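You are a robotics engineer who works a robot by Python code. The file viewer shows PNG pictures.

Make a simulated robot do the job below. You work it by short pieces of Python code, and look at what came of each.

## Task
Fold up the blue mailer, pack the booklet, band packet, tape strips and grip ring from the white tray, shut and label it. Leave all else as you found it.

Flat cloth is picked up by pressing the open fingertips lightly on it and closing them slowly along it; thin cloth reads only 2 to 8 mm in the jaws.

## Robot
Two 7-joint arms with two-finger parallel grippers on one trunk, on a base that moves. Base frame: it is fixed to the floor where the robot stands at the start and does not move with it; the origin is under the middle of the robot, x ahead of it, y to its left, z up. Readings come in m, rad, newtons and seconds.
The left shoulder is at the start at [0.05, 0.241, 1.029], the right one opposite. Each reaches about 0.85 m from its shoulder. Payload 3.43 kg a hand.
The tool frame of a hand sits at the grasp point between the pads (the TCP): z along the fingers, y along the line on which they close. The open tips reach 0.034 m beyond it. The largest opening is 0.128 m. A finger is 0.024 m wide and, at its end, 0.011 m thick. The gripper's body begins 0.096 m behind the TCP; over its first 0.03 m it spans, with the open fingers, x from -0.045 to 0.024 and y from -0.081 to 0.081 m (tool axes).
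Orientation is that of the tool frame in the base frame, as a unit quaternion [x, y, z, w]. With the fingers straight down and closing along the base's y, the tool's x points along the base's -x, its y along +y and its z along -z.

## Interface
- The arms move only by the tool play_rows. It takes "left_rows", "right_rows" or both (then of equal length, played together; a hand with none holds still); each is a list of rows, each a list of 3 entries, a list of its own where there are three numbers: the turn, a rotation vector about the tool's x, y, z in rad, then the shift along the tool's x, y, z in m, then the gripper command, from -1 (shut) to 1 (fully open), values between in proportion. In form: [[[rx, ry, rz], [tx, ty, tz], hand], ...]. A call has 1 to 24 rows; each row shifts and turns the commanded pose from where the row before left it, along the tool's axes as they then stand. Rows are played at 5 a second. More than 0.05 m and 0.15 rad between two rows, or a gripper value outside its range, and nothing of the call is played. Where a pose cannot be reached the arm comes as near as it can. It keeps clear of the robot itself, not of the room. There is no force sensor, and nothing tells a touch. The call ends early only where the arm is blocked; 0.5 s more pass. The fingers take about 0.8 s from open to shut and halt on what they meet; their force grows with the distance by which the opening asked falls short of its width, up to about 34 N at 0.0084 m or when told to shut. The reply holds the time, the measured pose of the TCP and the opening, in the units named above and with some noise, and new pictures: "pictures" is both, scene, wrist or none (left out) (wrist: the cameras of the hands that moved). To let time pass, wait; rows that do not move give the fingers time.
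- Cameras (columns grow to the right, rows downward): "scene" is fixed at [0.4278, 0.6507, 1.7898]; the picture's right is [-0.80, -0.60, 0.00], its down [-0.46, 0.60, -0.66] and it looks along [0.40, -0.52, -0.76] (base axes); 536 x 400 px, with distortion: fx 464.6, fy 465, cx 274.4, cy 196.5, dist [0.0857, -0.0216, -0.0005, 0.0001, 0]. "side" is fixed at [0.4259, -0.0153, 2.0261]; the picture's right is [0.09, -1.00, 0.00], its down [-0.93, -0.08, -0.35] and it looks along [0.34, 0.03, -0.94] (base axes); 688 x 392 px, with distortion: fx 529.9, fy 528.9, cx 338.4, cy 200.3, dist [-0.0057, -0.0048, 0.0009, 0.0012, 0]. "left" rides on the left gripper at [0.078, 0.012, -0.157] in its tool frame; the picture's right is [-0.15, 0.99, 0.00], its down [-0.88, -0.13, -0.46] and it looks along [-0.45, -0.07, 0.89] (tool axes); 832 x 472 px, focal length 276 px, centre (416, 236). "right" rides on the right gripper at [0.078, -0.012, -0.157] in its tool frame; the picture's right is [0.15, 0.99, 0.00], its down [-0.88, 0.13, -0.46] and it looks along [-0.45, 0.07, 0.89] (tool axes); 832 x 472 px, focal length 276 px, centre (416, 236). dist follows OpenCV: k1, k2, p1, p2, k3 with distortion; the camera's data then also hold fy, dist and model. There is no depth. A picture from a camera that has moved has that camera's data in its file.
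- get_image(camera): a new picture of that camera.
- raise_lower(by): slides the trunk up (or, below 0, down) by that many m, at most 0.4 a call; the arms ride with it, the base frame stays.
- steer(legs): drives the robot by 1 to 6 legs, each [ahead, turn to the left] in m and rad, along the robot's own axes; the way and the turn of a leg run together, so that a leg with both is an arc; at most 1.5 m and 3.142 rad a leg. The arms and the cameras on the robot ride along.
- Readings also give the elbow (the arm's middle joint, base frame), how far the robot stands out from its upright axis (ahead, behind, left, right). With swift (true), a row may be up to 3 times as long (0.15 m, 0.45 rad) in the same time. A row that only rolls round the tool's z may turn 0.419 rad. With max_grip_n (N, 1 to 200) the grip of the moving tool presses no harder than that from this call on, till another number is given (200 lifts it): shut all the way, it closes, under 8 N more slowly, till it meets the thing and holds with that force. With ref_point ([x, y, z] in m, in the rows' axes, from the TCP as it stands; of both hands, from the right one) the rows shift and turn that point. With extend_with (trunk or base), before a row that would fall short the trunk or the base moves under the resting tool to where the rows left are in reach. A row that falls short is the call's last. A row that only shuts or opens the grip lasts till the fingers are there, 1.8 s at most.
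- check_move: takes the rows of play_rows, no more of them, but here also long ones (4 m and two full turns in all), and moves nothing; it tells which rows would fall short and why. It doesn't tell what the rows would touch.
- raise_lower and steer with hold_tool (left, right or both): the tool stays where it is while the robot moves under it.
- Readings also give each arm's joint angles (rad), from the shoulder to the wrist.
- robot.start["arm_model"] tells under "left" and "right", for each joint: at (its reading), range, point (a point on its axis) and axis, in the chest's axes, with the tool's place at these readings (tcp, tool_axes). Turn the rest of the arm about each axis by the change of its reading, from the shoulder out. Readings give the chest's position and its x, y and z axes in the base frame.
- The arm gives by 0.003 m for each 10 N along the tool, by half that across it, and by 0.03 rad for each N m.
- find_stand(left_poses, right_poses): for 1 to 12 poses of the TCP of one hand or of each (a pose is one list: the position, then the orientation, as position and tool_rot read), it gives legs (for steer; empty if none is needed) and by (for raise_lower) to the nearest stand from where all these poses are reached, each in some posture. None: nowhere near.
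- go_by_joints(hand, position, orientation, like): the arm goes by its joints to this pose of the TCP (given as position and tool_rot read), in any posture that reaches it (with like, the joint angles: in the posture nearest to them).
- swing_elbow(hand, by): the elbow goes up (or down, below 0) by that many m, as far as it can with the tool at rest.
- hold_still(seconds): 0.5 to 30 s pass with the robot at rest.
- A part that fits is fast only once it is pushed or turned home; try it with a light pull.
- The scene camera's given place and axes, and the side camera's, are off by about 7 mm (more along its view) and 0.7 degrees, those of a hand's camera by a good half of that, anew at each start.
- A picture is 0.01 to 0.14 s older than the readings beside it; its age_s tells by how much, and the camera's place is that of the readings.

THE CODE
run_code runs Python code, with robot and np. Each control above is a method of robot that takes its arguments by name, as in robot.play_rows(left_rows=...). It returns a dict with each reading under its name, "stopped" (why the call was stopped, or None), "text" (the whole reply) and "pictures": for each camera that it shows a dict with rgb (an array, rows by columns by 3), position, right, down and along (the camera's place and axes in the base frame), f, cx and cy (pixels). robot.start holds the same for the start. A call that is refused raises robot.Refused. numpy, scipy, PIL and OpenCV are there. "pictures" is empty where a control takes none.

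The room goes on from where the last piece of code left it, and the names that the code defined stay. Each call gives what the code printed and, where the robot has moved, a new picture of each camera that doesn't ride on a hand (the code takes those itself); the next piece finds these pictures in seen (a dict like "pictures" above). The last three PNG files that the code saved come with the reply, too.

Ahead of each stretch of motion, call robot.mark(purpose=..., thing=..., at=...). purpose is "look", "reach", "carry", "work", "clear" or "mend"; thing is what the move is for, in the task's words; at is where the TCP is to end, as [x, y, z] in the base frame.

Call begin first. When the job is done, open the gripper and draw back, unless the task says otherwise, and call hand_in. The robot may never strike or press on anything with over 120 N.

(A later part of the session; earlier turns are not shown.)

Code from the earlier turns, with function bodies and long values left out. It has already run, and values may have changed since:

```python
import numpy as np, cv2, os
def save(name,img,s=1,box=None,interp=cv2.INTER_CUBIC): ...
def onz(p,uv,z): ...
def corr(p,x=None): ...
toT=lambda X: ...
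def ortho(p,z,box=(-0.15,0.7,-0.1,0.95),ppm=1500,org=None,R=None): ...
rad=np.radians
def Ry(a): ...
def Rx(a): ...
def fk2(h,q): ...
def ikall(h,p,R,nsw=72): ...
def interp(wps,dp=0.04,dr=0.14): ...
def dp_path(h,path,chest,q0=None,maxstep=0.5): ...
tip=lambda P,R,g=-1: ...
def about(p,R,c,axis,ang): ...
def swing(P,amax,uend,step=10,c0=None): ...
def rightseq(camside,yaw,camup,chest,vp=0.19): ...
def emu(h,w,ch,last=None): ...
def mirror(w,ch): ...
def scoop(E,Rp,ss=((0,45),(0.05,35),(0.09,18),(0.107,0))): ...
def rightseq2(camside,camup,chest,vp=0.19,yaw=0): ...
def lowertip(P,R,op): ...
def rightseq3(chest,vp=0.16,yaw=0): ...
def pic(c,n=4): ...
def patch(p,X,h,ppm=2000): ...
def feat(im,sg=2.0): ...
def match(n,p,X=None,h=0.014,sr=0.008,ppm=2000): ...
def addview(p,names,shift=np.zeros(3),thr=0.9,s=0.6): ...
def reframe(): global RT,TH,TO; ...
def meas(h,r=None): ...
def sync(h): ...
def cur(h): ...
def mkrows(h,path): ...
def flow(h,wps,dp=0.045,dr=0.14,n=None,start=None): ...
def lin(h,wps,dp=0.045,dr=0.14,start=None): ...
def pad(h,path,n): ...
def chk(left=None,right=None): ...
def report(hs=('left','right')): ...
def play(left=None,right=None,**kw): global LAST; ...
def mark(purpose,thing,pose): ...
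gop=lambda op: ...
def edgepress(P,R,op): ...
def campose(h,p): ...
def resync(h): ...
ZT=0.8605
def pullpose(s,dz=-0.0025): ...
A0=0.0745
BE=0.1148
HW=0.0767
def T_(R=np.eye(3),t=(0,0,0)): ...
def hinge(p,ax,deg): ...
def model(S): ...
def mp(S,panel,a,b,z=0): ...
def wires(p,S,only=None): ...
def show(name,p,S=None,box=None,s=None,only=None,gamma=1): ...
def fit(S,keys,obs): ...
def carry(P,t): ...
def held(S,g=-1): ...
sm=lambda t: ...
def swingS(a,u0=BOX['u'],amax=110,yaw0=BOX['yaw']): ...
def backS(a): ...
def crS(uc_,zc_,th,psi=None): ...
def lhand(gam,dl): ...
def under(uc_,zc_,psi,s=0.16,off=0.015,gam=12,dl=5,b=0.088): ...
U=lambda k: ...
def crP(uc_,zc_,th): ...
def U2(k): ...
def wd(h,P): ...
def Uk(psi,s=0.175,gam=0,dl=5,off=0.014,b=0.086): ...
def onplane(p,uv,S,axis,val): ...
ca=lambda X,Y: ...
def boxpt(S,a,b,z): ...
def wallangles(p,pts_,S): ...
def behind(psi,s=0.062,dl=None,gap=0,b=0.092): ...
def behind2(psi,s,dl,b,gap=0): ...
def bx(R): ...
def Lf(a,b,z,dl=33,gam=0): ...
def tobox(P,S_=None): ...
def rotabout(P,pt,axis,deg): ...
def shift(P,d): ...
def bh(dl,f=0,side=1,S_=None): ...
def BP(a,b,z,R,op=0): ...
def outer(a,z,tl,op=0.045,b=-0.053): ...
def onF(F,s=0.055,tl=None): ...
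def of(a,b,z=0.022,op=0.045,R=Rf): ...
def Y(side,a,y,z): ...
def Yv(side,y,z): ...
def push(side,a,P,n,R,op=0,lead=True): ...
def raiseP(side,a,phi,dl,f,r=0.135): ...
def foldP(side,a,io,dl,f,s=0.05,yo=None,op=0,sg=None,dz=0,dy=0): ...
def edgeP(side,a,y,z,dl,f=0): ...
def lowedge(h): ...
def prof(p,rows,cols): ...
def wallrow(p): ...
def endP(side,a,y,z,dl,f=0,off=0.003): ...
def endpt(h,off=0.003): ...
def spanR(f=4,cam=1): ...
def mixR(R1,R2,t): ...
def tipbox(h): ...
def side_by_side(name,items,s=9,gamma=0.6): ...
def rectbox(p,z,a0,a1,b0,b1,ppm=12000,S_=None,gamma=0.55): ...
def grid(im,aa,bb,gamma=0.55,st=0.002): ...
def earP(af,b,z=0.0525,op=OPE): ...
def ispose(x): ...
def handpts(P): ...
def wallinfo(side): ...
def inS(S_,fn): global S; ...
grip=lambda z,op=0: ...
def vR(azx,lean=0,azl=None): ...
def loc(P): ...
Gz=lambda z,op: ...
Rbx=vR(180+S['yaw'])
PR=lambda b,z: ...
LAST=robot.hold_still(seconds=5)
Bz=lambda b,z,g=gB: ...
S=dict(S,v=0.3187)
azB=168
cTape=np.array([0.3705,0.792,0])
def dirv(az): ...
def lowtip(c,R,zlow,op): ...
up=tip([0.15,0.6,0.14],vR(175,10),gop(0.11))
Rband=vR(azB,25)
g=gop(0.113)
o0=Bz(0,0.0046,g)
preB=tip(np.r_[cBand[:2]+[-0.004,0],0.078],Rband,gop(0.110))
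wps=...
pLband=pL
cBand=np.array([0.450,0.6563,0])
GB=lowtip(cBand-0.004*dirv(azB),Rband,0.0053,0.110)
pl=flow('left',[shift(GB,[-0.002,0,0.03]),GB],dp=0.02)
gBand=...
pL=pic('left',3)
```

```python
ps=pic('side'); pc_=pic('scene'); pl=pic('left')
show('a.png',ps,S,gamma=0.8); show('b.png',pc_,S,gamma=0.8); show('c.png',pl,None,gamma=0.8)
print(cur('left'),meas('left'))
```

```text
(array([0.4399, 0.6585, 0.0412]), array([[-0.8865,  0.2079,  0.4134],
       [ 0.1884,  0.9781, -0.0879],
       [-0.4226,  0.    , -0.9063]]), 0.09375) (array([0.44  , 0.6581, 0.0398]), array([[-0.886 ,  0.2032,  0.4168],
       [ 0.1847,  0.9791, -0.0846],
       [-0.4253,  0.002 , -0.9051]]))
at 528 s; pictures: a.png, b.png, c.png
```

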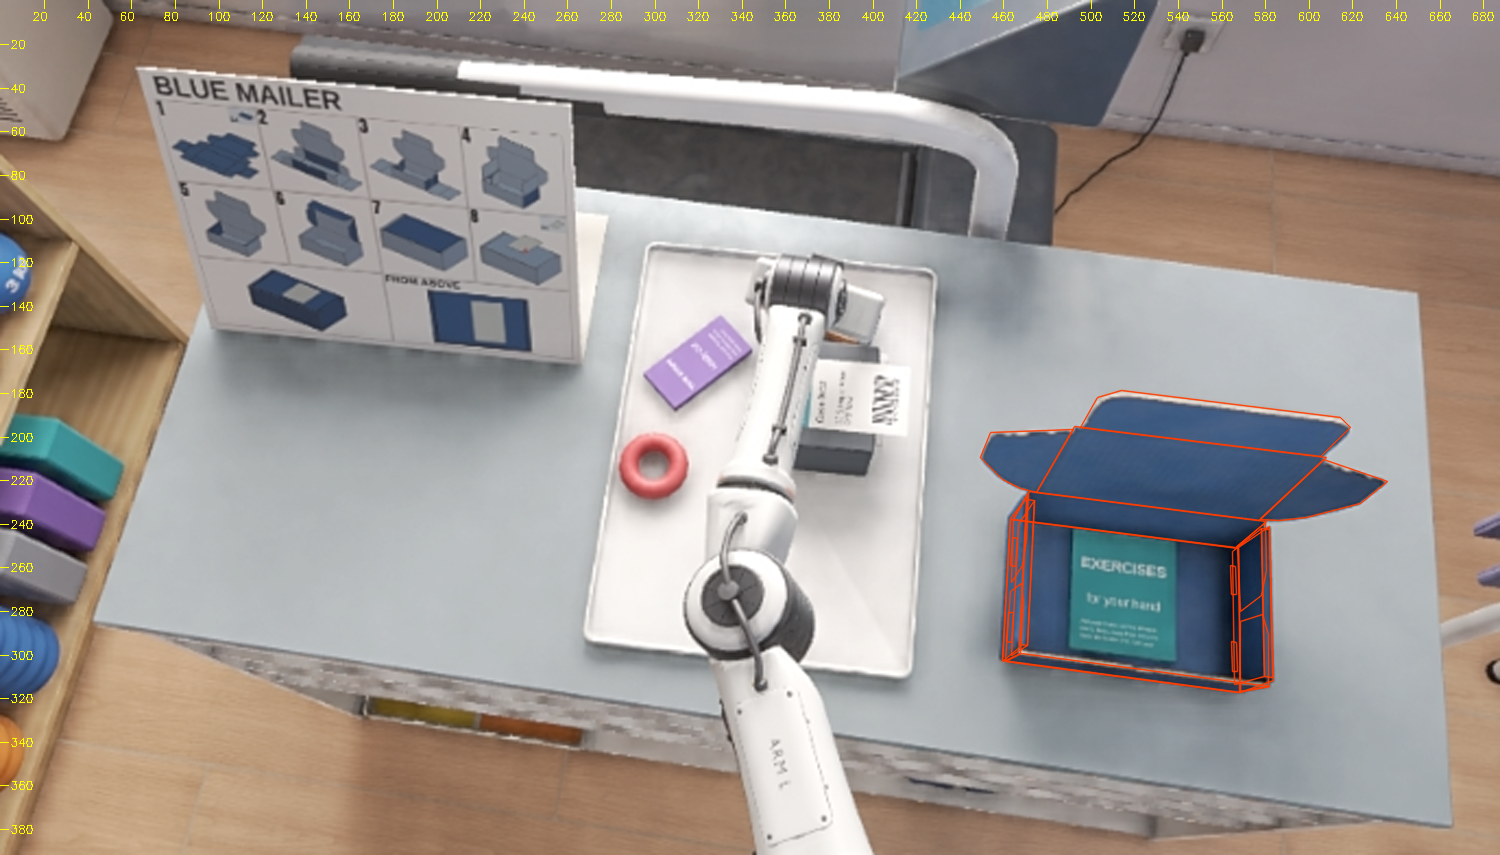

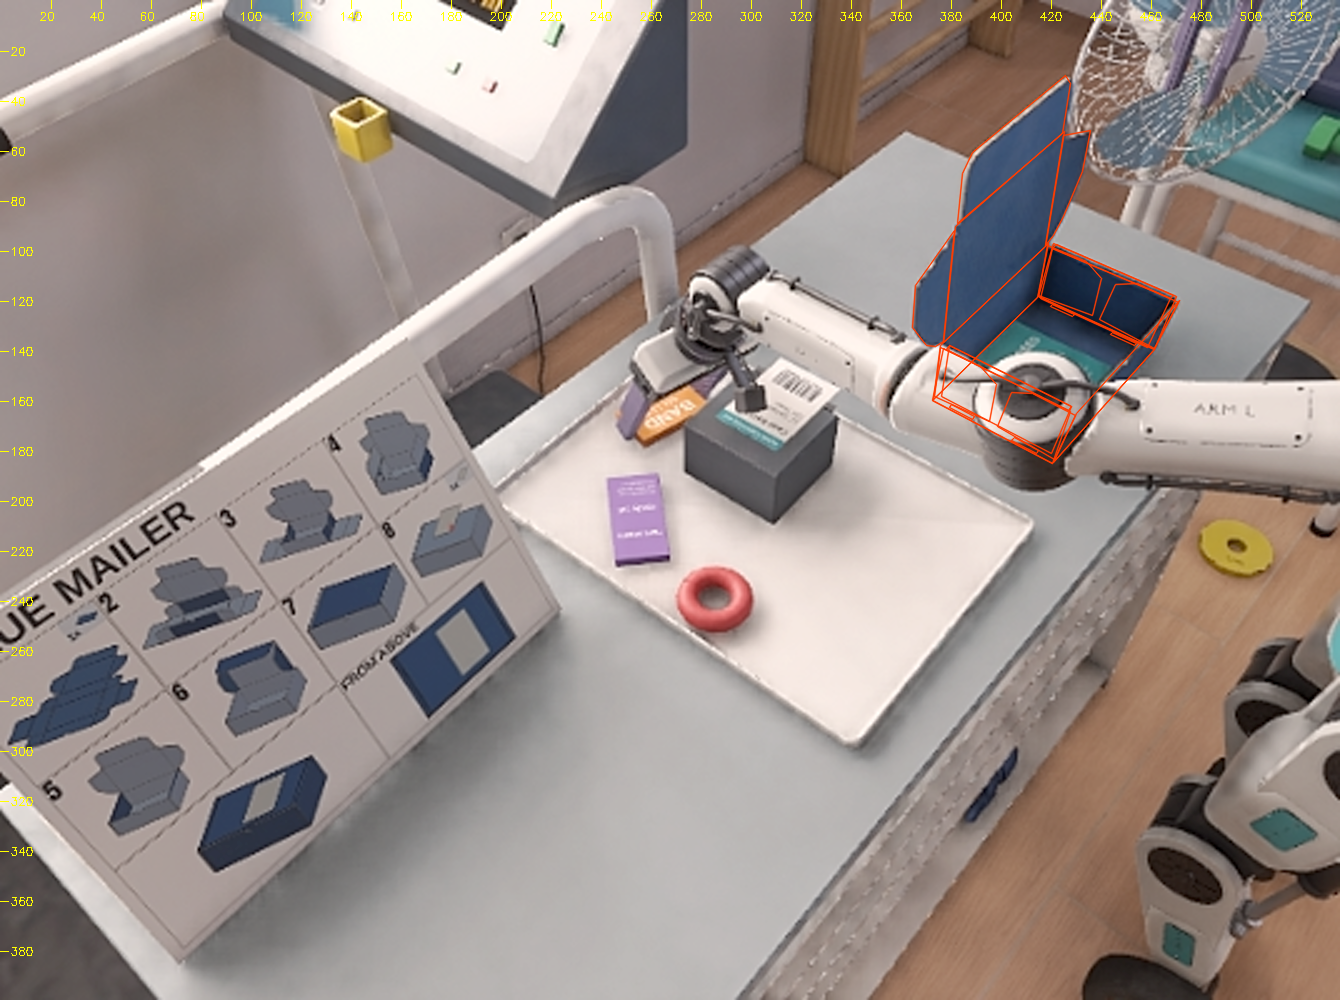

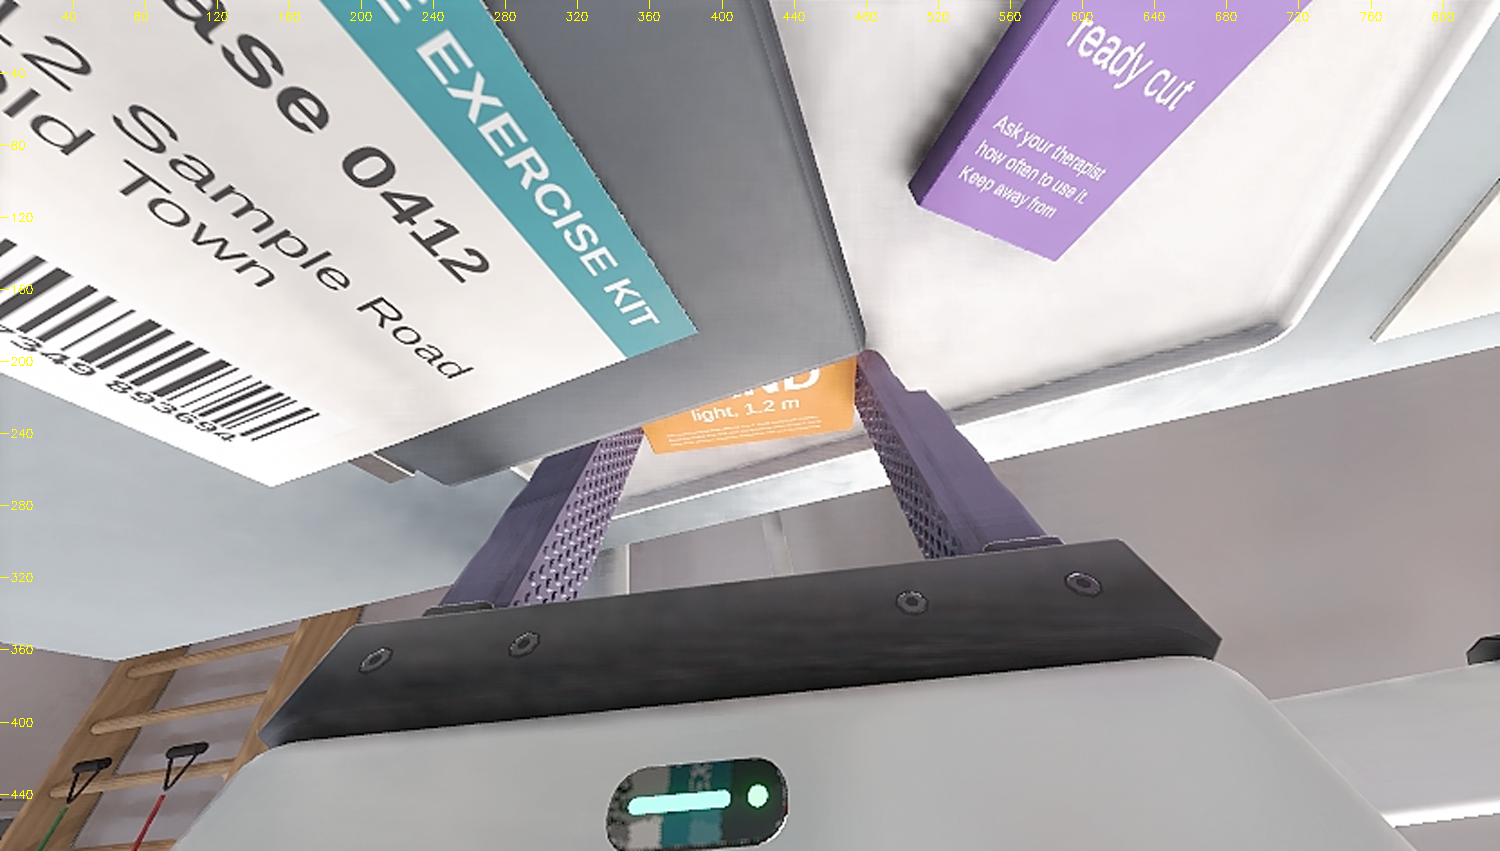

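```python
Rb2=vR(180+S['yaw'],25)
g=gBand
w=[tip([0.454,0.655,0.11],Rband,g),tip([0.41,0.655,0.14],Rband,g),tip([0.27,0.64,0.14],mixR(Rband,Rb2,0.5),g),tip([0.18,0.55,0.14],Rb2,g),
   tip(boxpt(S,0.02,0.07,0.135),Rb2,g),tip(boxpt(S,0.032,0.0,0.095),Rb2,g),tip(boxpt(S,0.038,0.0,0.045),Rb2,g)]
P=flow('left',w,dp=0.04)
print([round(wd('left',p),3) for p in P])
if chk(left=P):
    mark('carry','band packet',tip(boxpt(S,0.04,0.0,0.015),Rb2,g)); play(left=P)
    pl=pic('left'); show('c.png',pl,S,gamma=0.8)
```

```text
[np.float64(0.59), np.float64(0.587), np.float64(0.579), np.float64(0.546), np.float64(0.507), np.float64(0.468), np.float64(0.429), np.float64(0.389), np.float64(0.352), np.float64(0.32), np.float64(0.3), np.float64(0.302), np.float64(0.312), np.float64(0.326), np.float64(0.344), np.float64(0.366), np.float64(0.39), np.float64(0.406), np.float64(0.414)]
check(19 rows): every row is in reach
NOTE None ["left joints allow a turn about the tool's z of: [4.712, -2.443]"]
t 532.5 chest [-0.2759  0.3201  0.354 ]
left tcp [0.1931 0.318  0.0782] tip [0.2076 0.3181 0.0475] err mm [-1.1 -0.9  2.4] rot [ 0.    -0.006 -0.005] open 0.0896 q [1.286, 0.213, -1.478, 1.796, 0.864, -1.639, 1.504]
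at 532 s; pictures: scene, side, c.png
```

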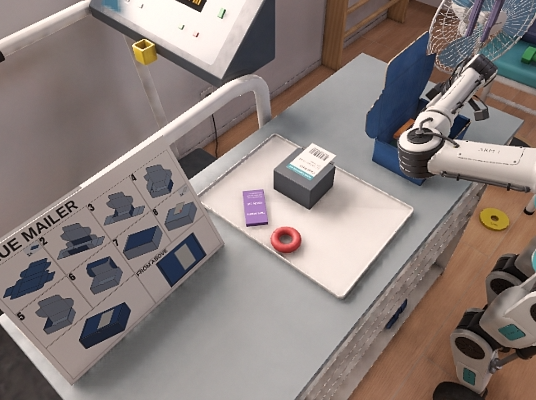

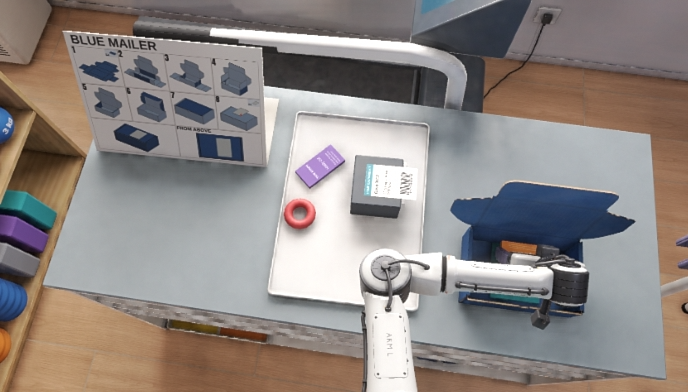

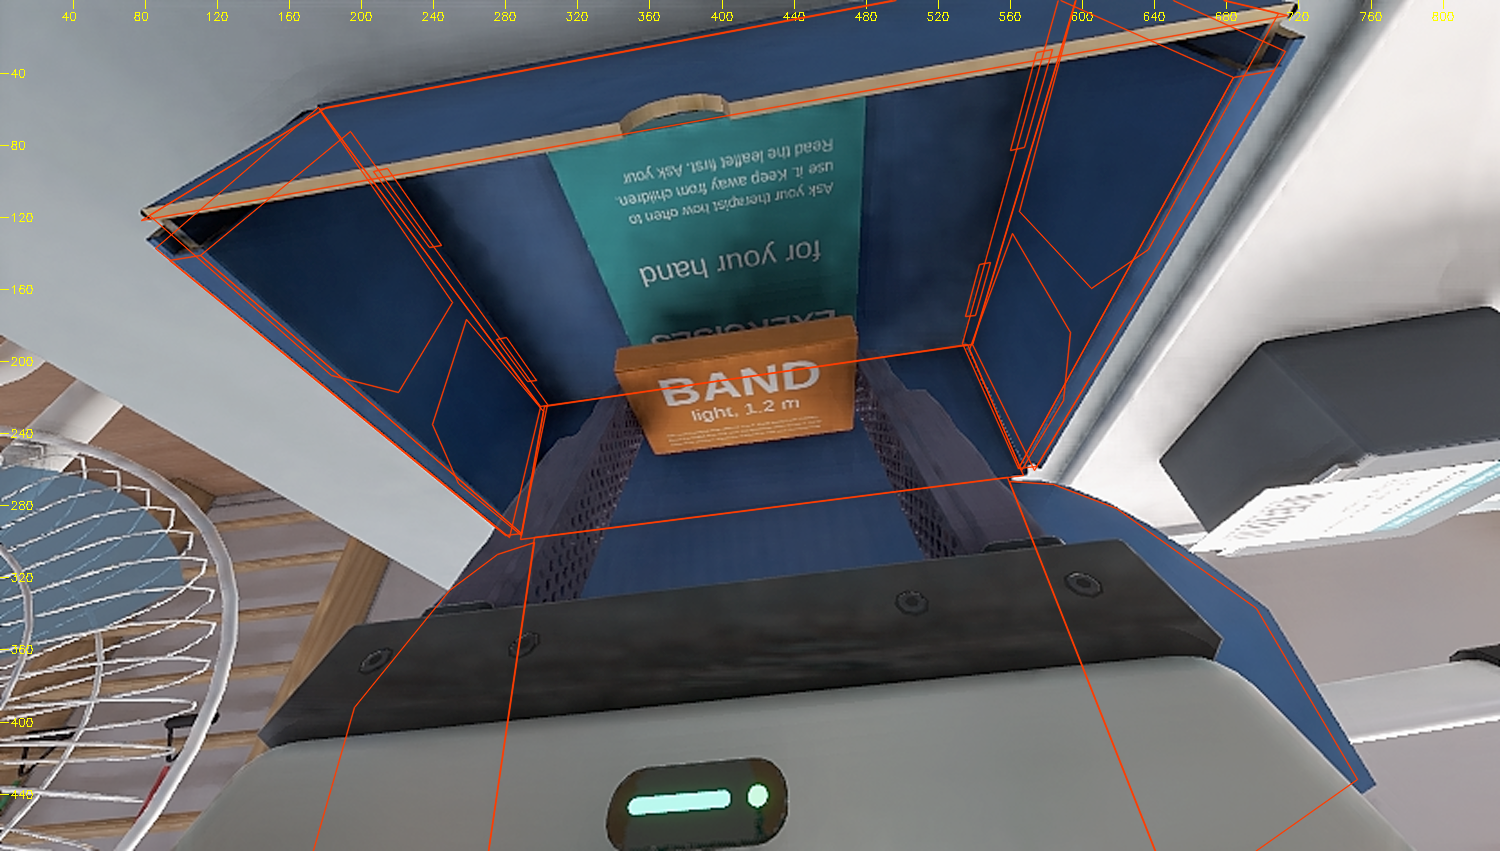

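```python
Pd=tip(boxpt(S,0.041,0.0,0.0145),Rb2,g)
play(left=flow('left',[Pd],dp=0.016))
mark('clear','band packet',tip(boxpt(S,0.02,0.0,0.12),Rb2,g))
Po=(Pd[0],Pd[1],gop(0.108)); play(left=[Po])
Rt=vR(228,17); g2=gop(0.108); g3=gop(0.128)
print(cTape)
GT=lowtip(np.array([0.367,0.787]),Rt,0.0053,0.128)
w=[tip(boxpt(S,0.034,0.0,0.06),Rb2,g2),tip(boxpt(S,0.02,0.02,0.115),Rb2,g2),tip([0.17,0.47,0.135],Rb2,g2),tip([0.19,0.62,0.135],mixR(Rb2,Rt,0.3),g3),tip([0.29,0.75,0.12],mixR(Rb2,Rt,0.85),g3),tip([0.352,0.778,0.075],Rt,g3)]
P=flow('left',w,dp=0.04)
print([round(wd('left',p),3) for p in P])
if chk(left=P):
    mark('reach','tape strips',GT); play(left=P)
    pl=pic('left'); show('c.png',pl,None,gamma=1.2)
```

```text
NOTE None ["left joints allow a turn about the tool's z of: [4.887, -2.269]"]
t 533.2 chest [-0.2762  0.3201  0.354 ]
left tcp [0.1953 0.3189 0.0469] tip [0.2099 0.319  0.0162] err mm [-1.8 -0.1  1.6] rot [ 0.    -0.006 -0.005] open 0.0896 q [1.234, 0.218, -1.518, 1.765, 0.803, -1.583, 1.501]
NOTE None ["left joints allow a turn about the tool's z of: [4.887, -2.269]"]
t 534.0 chest [-0.276   0.32    0.3539]
left tcp [0.1941 0.3186 0.0457] tip [0.2087 0.3188 0.015 ] err mm [-3.  -0.4  0.4] rot [ 0.002 -0.007 -0.005] open 0.1083 q [1.234, 0.215, -1.518, 1.765, 0.801, -1.587, 1.503]
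[0.3705 0.792  0.    ]
[np.float64(0.411), np.float64(0.398), np.float64(0.377), np.float64(0.35), np.float64(0.327), np.float64(0.309), np.float64(0.3), np.float64(0.3), np.float64(0.306), np.float64(0.318), np.float64(0.338), np.float64(0.369), np.float64(0.404), np.float64(0.443), np.float64(0.485), np.float64(0.521), np.float64(0.555)]
check(17 rows): every row is in reach
NOTE None ["left joints allow a turn about the tool's z of: [4.014, -2.094]"]
t 537.9 chest [-0.2758  0.3193  0.3599]
left tcp [0.3481 0.7702 0.1059] tip [0.3547 0.7776 0.0734] err mm [ 2.7 -0.5 -1.6] rot [ 0.    -0.     0.002] open 0.1257 q [1.365, 0.717, -1.246, 0.969, 1.084, -1.482, 1.037]
at 538 s; pictures: scene, side, c.png
```

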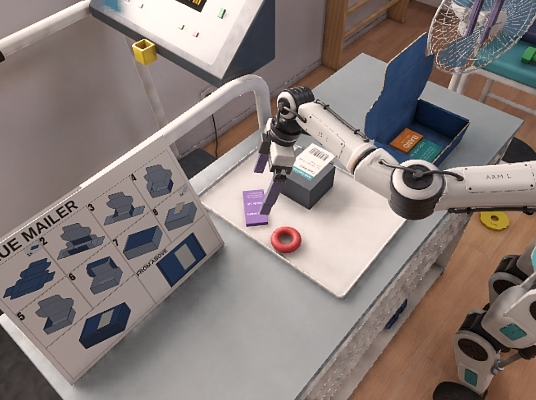

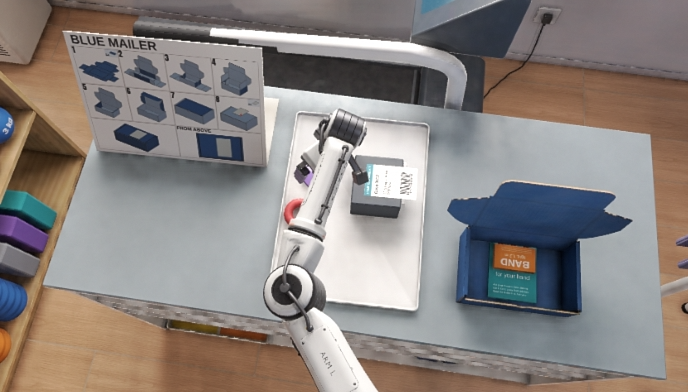

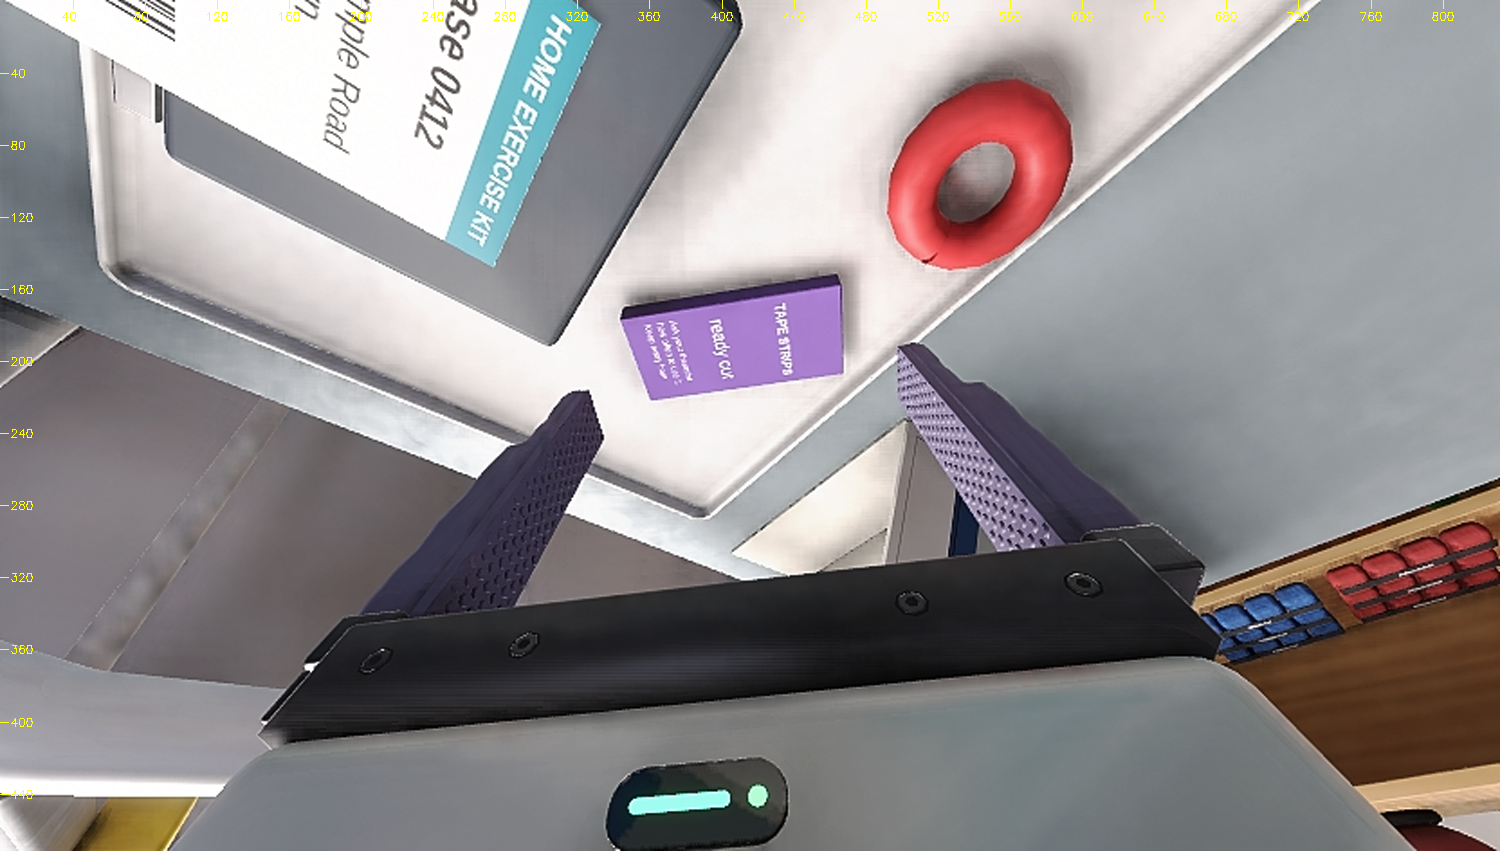

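```python
plT=pl; pc=corr(pl)
k=1500/832
pts=np.array([(621,319),(840,285),(843,373),(651,400)])/k
Q=np.array([toT(onz(pc,uv,ZT+0.0135)) for uv in pts]); print(Q.round(4), Q.mean(0))
print([np.linalg.norm(Q[i]-Q[(i+1)%4]).round(4) for i in range(4)], np.degrees(np.arctan2(*(Q[1]-Q[0]+Q[2]-Q[3])[[1,0]])))
print(toT(onz(pc,np.array([623,308])/k,ZT+0.004)),toT(onz(pc,np.array([838,275])/k,ZT+0.004)))
print(onz(pc,pts[0],ZT+0.0135))
im=ortho(pc,0.0135,box=(0.18,0.46,0.68,0.90),ppm=3500); save('a.png',im)
```

```text
[[0.3931 0.7308 0.0135]
 [0.311  0.8036 0.0135]
 [0.347  0.8452 0.0135]
 [0.4295 0.7714 0.0135]] [0.3701 0.7877 0.0135]
[np.float64(0.1097), np.float64(0.0551), np.float64(0.1107), np.float64(0.0546)] 138.31996359241205
[0.3927 0.7302 0.004 ] [0.3103 0.8038 0.004 ]
[0.9607 0.0239 0.874 ]
at 538 s; pictures: a.png
```

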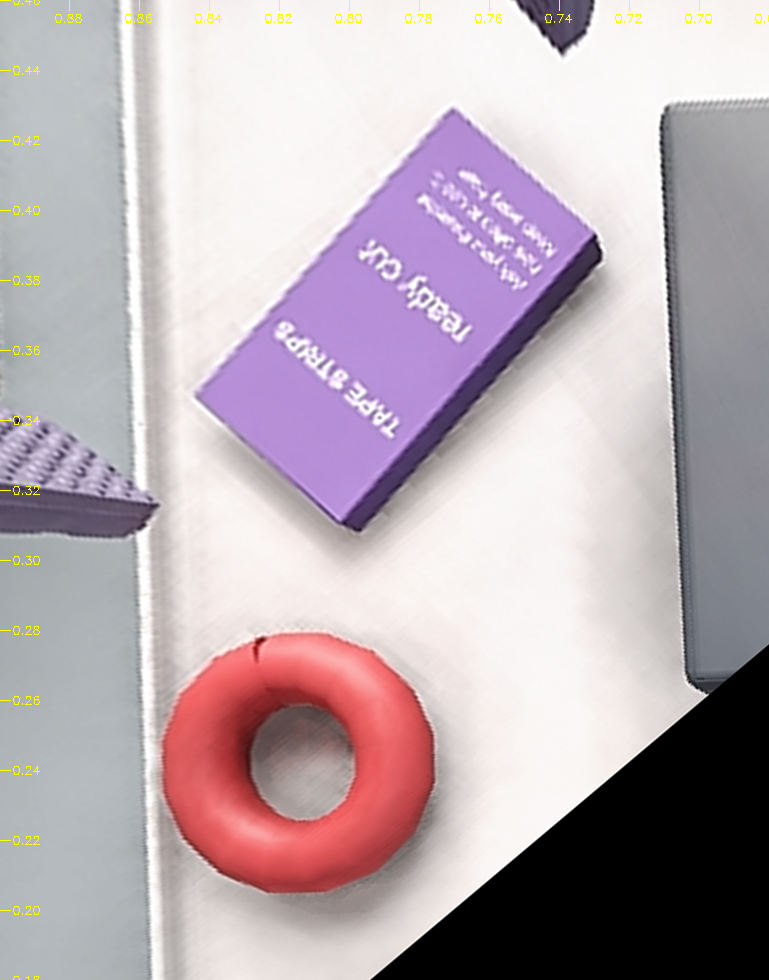

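```python
Rt=vR(228.3,17)
GT=lowtip(np.array([0.3695,0.7875]),Rt,0.0058,0.128)
GT0=shift(GT,[-0.002,0,0])
P=flow('left',[shift(GT0,[0,0,0.03]),GT0],dp=0.025)
if chk(left=P):
    play(left=P); pl=pic('left'); show('c.png',pl,None,box=(250,100,600,320),gamma=1.2)
```

```text
check(3 rows): every row is in reach
NOTE None ["left joints allow a turn about the tool's z of: [4.014, -2.094]"]
t 539.0 chest [-0.2758  0.3194  0.3599]
left tcp [0.3614 0.7792 0.0417] tip [0.3682 0.7867 0.0092] err mm [ 0.5 -0.9 -0.1] rot [ 0.002 -0.004 -0.005] open 0.1257 q [1.278, 0.628, -1.243, 0.771, 1.052, -1.328, 0.965]
at 539 s; pictures: scene, side, c.png
```

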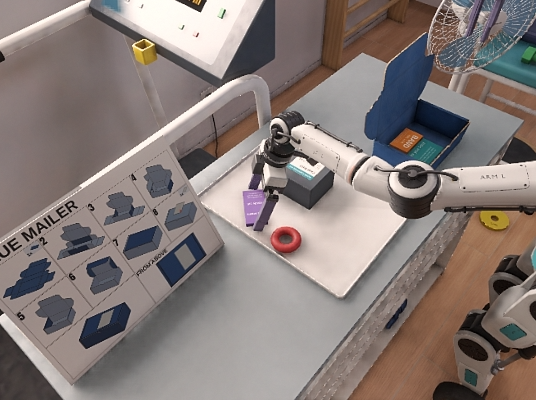

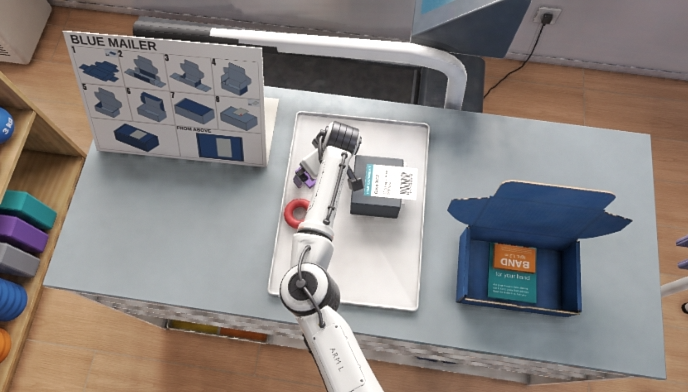

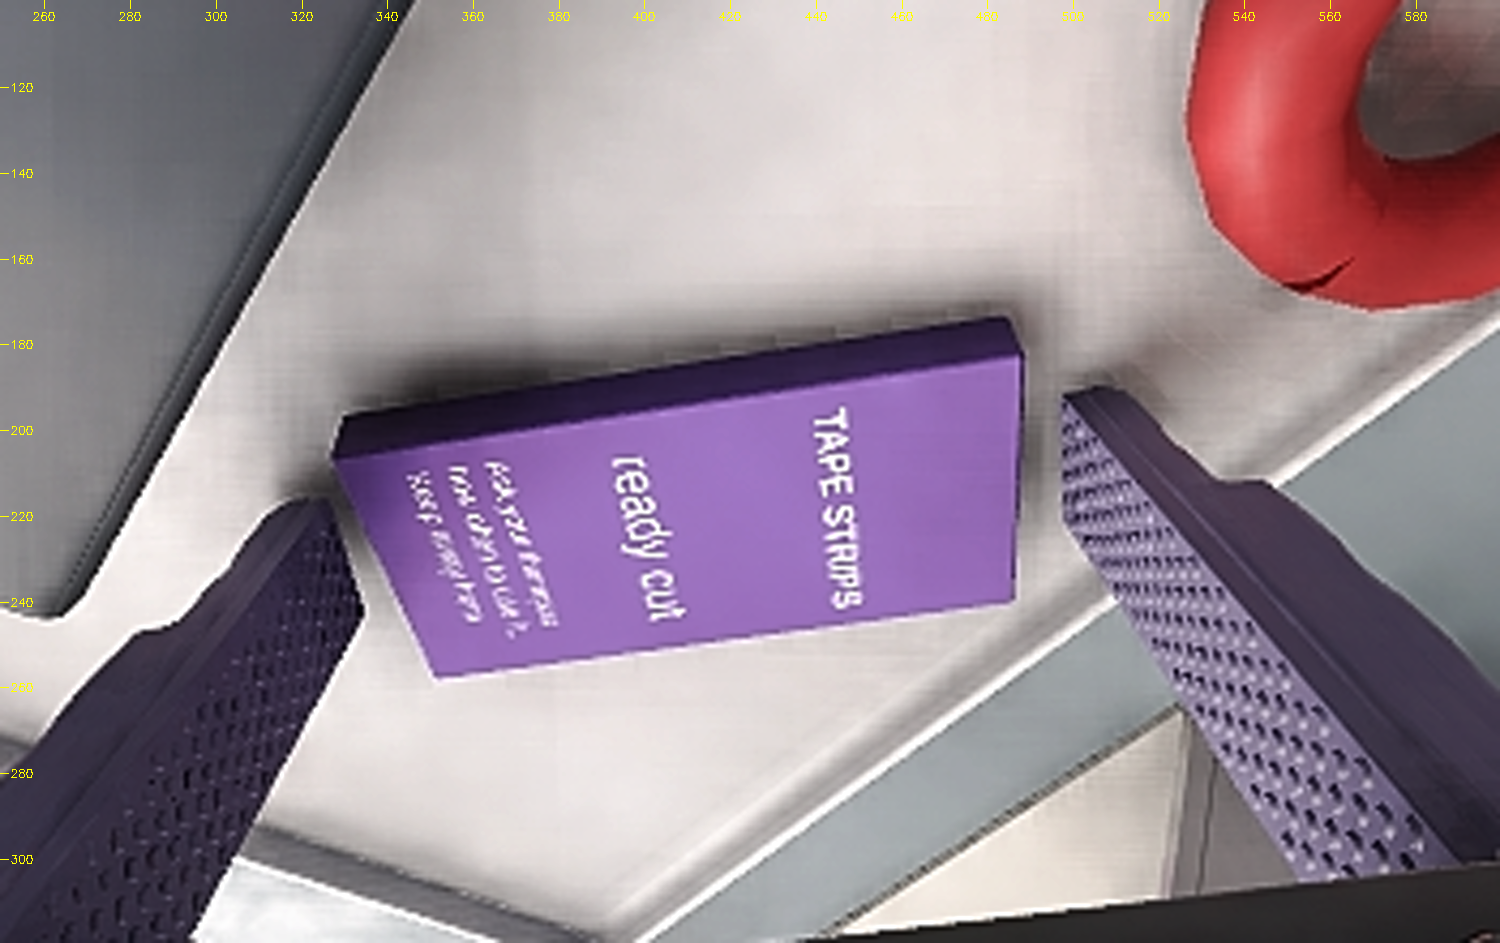

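```python
gT=gop(0.09)
play(left=[(GT0[0],GT0[1],gT)],max_grip_n=12)
op=LAST['left_opening'] if 'left_opening' in LAST else None
print([k for k in LAST.keys() if 'left' in k], op)
```

```text
NOTE None ["left joints allow a turn about the tool's z of: [4.014, -2.094]"]
t 540.9 chest [-0.2757  0.3194  0.3599]
left tcp [0.3612 0.7795 0.0413] tip [0.368  0.7869 0.0088] err mm [ 0.3 -0.6 -0.5] rot [ 0.002 -0.004 -0.005] open 0.1087 q [1.276, 0.63, -1.243, 0.775, 1.052, -1.326, 0.965]
['left_position', 'left_tool_rot', 'left_opening', 'left_joint angles', 'left_elbow', "left joints allow a turn about the tool's z of", 'trunk travel left (down, up)'] 0.1087
at 541 s; pictures: scene, side
```

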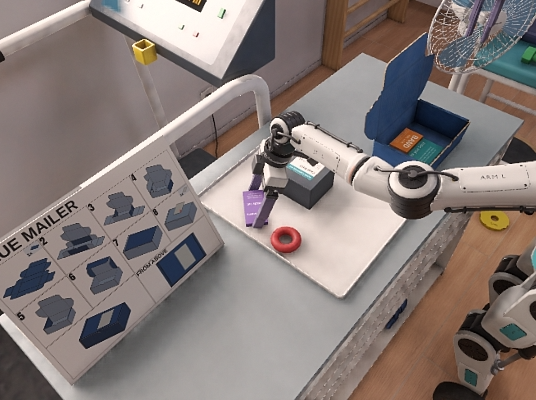

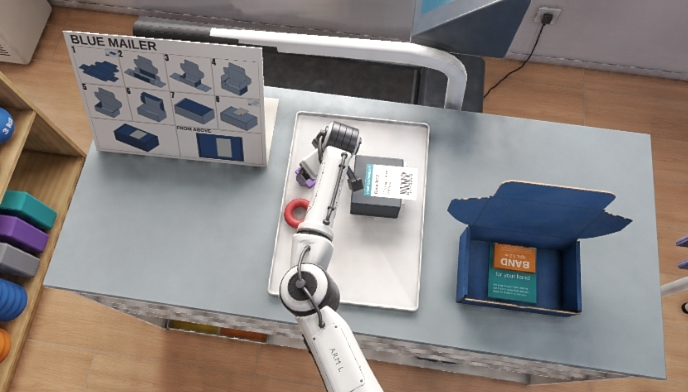

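```python
Rt2=vR(180+S['yaw'],17); g=gT
w=[tip([0.362,0.788,0.07],Rt,g),tip([0.32,0.77,0.125],mixR(Rt,Rt2,0.15),g),tip([0.21,0.66,0.135],mixR(Rt,Rt2,0.65),g),tip([0.16,0.50,0.135],Rt2,g),
   tip(boxpt(S,-0.024,0.05,0.128),Rt2,g),tip(boxpt(S,-0.026,0.0,0.09),Rt2,g),tip(boxpt(S,-0.026,0.0,0.04),Rt2,g)]
P=flow('left',w,dp=0.04)
print([round(float(wd('left',p)),3) for p in P])
if chk(left=P):
    mark('carry','tape strips',tip(boxpt(S,-0.027,0.0,0.014),Rt2,g)); play(left=P)
    pl=pic('left'); show('c.png',pl,S,gamma=0.8)
```

```text
[0.572, 0.56, 0.533, 0.495, 0.457, 0.421, 0.388, 0.362, 0.343, 0.329, 0.322, 0.322, 0.328, 0.34, 0.357, 0.376, 0.386, 0.39]
check(18 rows): every row is in reach
NOTE None ["left joints allow a turn about the tool's z of: [4.712, -1.745]"]
t 545.0 chest [-0.2759  0.3195  0.3612]
left tcp [0.1364 0.3182 0.072 ] tip [0.1464 0.3184 0.0395] err mm [ 1.8 -0.  -0.5] rot [ 0.002 -0.003 -0.004] open 0.1086 q [1.323, 0.22, -1.539, 1.881, 1.033, -1.639, 1.618]
at 545 s; pictures: scene, side, c.png
```

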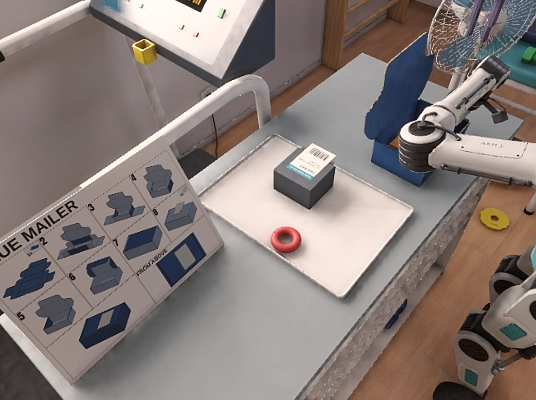

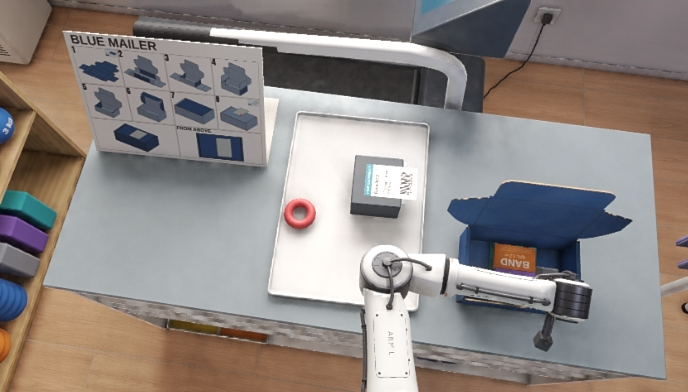

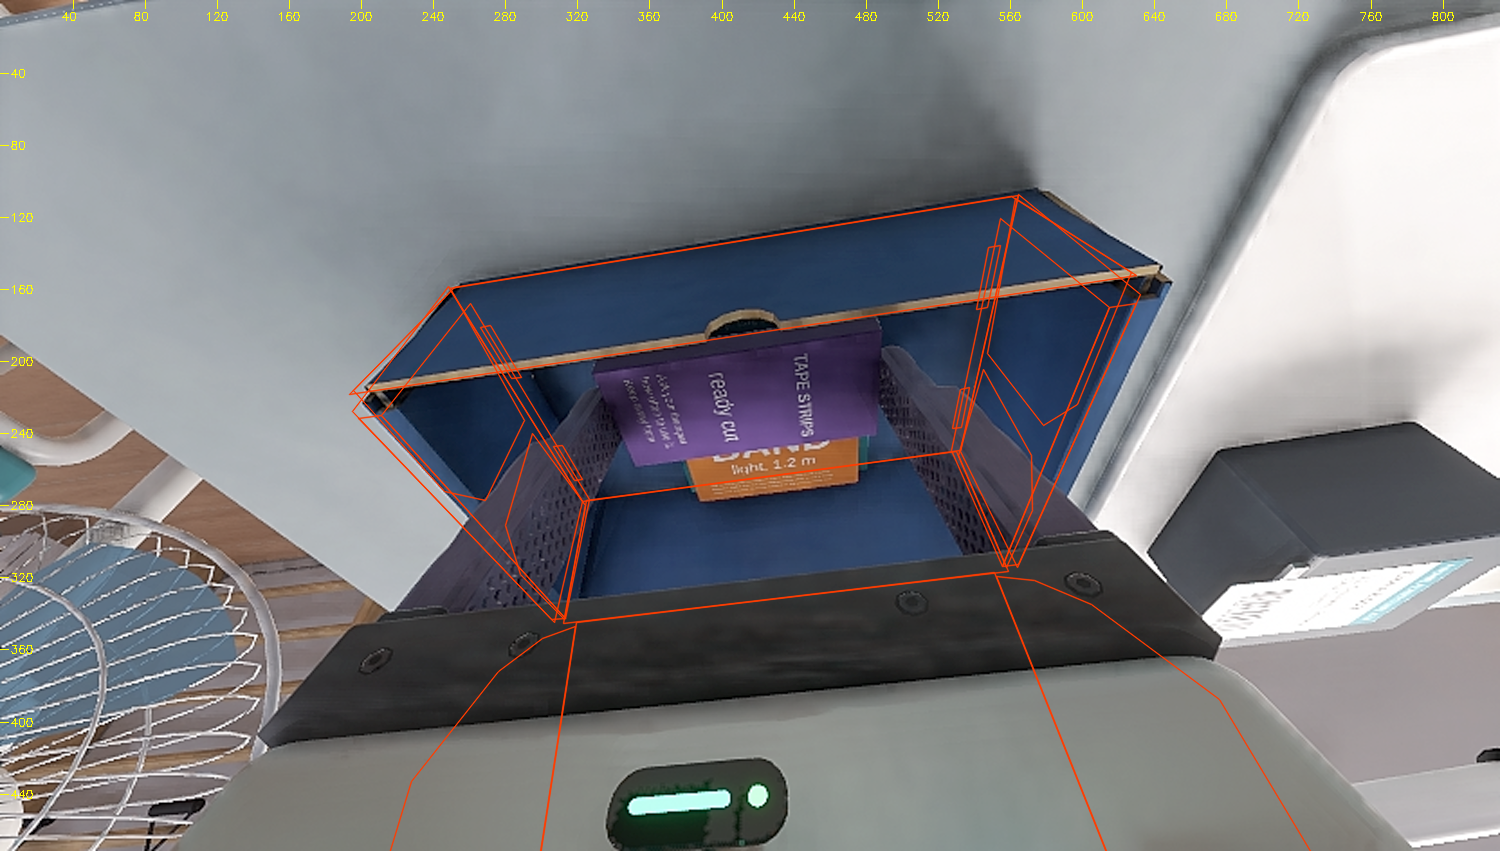

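```python
ps=pic('side'); 
k=1500/832
obs=[(pl,np.array([1160,265])/k,'F',-A0-HW,BE),(pl,np.array([368,385])/k,'F',-A0-HW,-BE),(pl,np.array([1038,189])/k,'F',-A0,BE),(pl,np.array([457,288])/k,'F',-A0,-BE)]
S1=fit(S,['u','v','yaw','F'],obs)
show('c.png',pl,S1,box=(180,80,680,380),gamma=0.7); show('a.png',ps,S1,box=(430,160,650,330),gamma=0.7)
```

```text
{'u': 0.1689, 'v': 0.3252, 'yaw': 0.8598, 'F': 85.6075} res [1.3 1.6 5.2 5.3]
at 545 s; pictures: c.png, a.png
```

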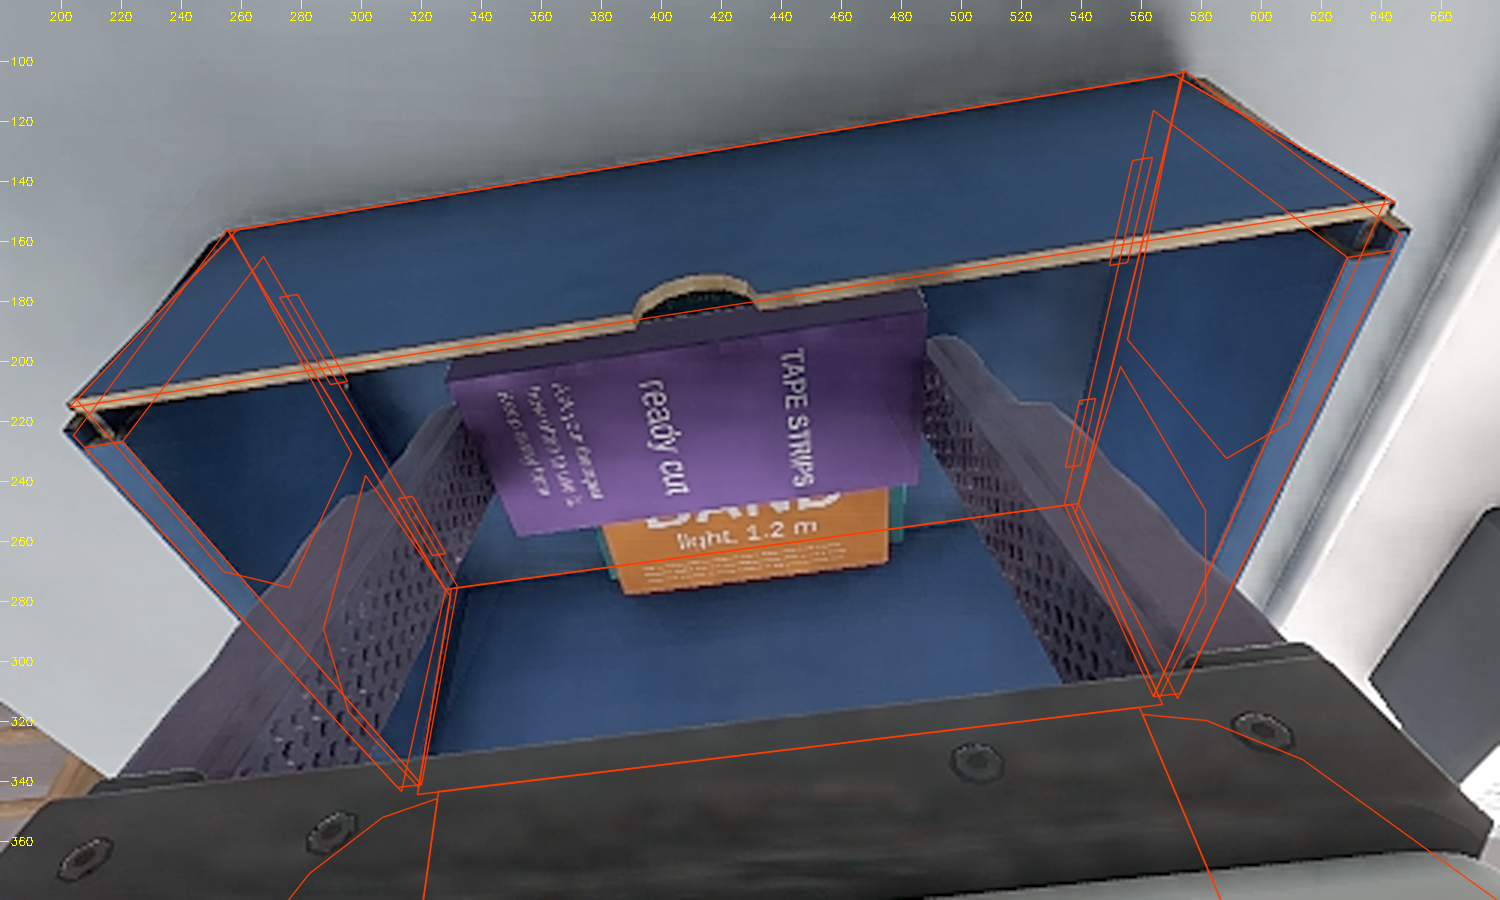

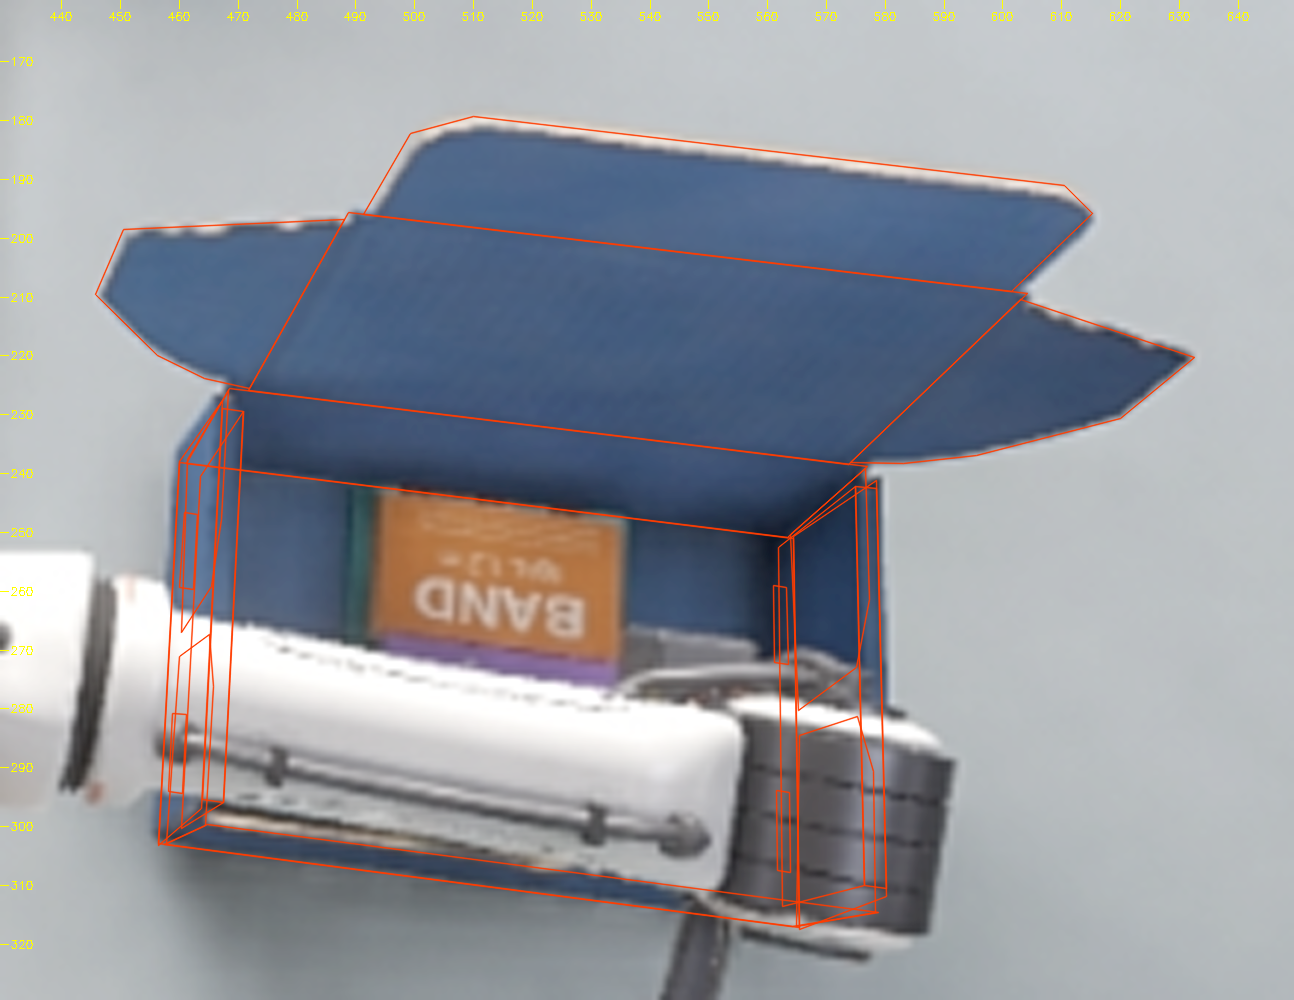

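```python
S=S1
Rt2=vR(180+S['yaw'],17)
Pd=tip(boxpt(S,-0.0275,0.0,0.0155),Rt2,g)
play(left=flow('left',[Pd],dp=0.014))
mark('clear','tape strips',tip(boxpt(S,-0.025,0.0,0.12),Rt2,g))
g2=gop(0.126)
play(left=[(Pd[0],Pd[1],g2)])
Rr=vR(250,0); g3=gop(0.095)
GRg=tip([0.242,0.814,0.0075],Rr,g3)
w=[tip(boxpt(S,-0.026,0.0,0.07),Rt2,g2),tip(boxpt(S,-0.02,0.015,0.12),Rt2,g2),tip([0.16,0.47,0.135],mixR(Rt2,Rr,0.1),g2),tip([0.18,0.64,0.13],mixR(Rt2,Rr,0.5),g3),tip([0.23,0.79,0.10],mixR(Rt2,Rr,0.95),g3),tip([0.24,0.814,0.055],Rr,g3)]
P=flow('left',w,dp=0.04)
print([round(float(wd('left',p)),3) for p in P])
if chk(left=P):
    mark('reach','grip ring',GRg); play(left=P)
    pl=pic('left'); show('c.png',pl,None,gamma=1.2)
    im=ortho(corr(pl),0.015,box=(0.16,0.36,0.68,0.90),ppm=3500); save('a.png',im)
```

```text
NOTE None ["left joints allow a turn about the tool's z of: [4.887, -1.745]"]
t 545.8 chest [-0.276   0.3195  0.3613]
left tcp [0.132  0.3243 0.0464] tip [0.1419 0.3243 0.0139] err mm [ 0.5 -0.4 -1.6] rot [-0.003 -0.001  0.002] open 0.1086 q [1.276, 0.241, -1.578, 1.888, 0.976, -1.606, 1.63]
NOTE None ["left joints allow a turn about the tool's z of: [4.887, -1.745]"]
t 546.3 chest [-0.2759  0.3195  0.3613]
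left tcp [0.132  0.3244 0.0463] tip [0.142  0.3244 0.0138] err mm [ 0.5 -0.3 -1.7] rot [-0.003 -0.002  0.002] open 0.1256 q [1.276, 0.241, -1.578, 1.888, 0.976, -1.606, 1.63]
[0.382, 0.38, 0.373, 0.358, 0.345, 0.337, 0.338, 0.344, 0.355, 0.372, 0.395, 0.424, 0.456, 0.491, 0.519, 0.536]
check(16 rows): every row is in reach
NOTE None ["left joints allow a turn about the tool's z of: [4.189, -1.745]"]
t 550.0 chest [-0.2759  0.3194  0.3607]
left tcp [0.2408 0.8156 0.0875] tip [0.2406 0.8155 0.0535] err mm [ 0.8  1.6 -1.5] rot [-0.002  0.006 -0.002] open 0.0948 q [1.307, 0.99, -1.246, 1.103, 1.398, -1.602, 1.283]
at 550 s; pictures: scene, side, c.png, a.png
```

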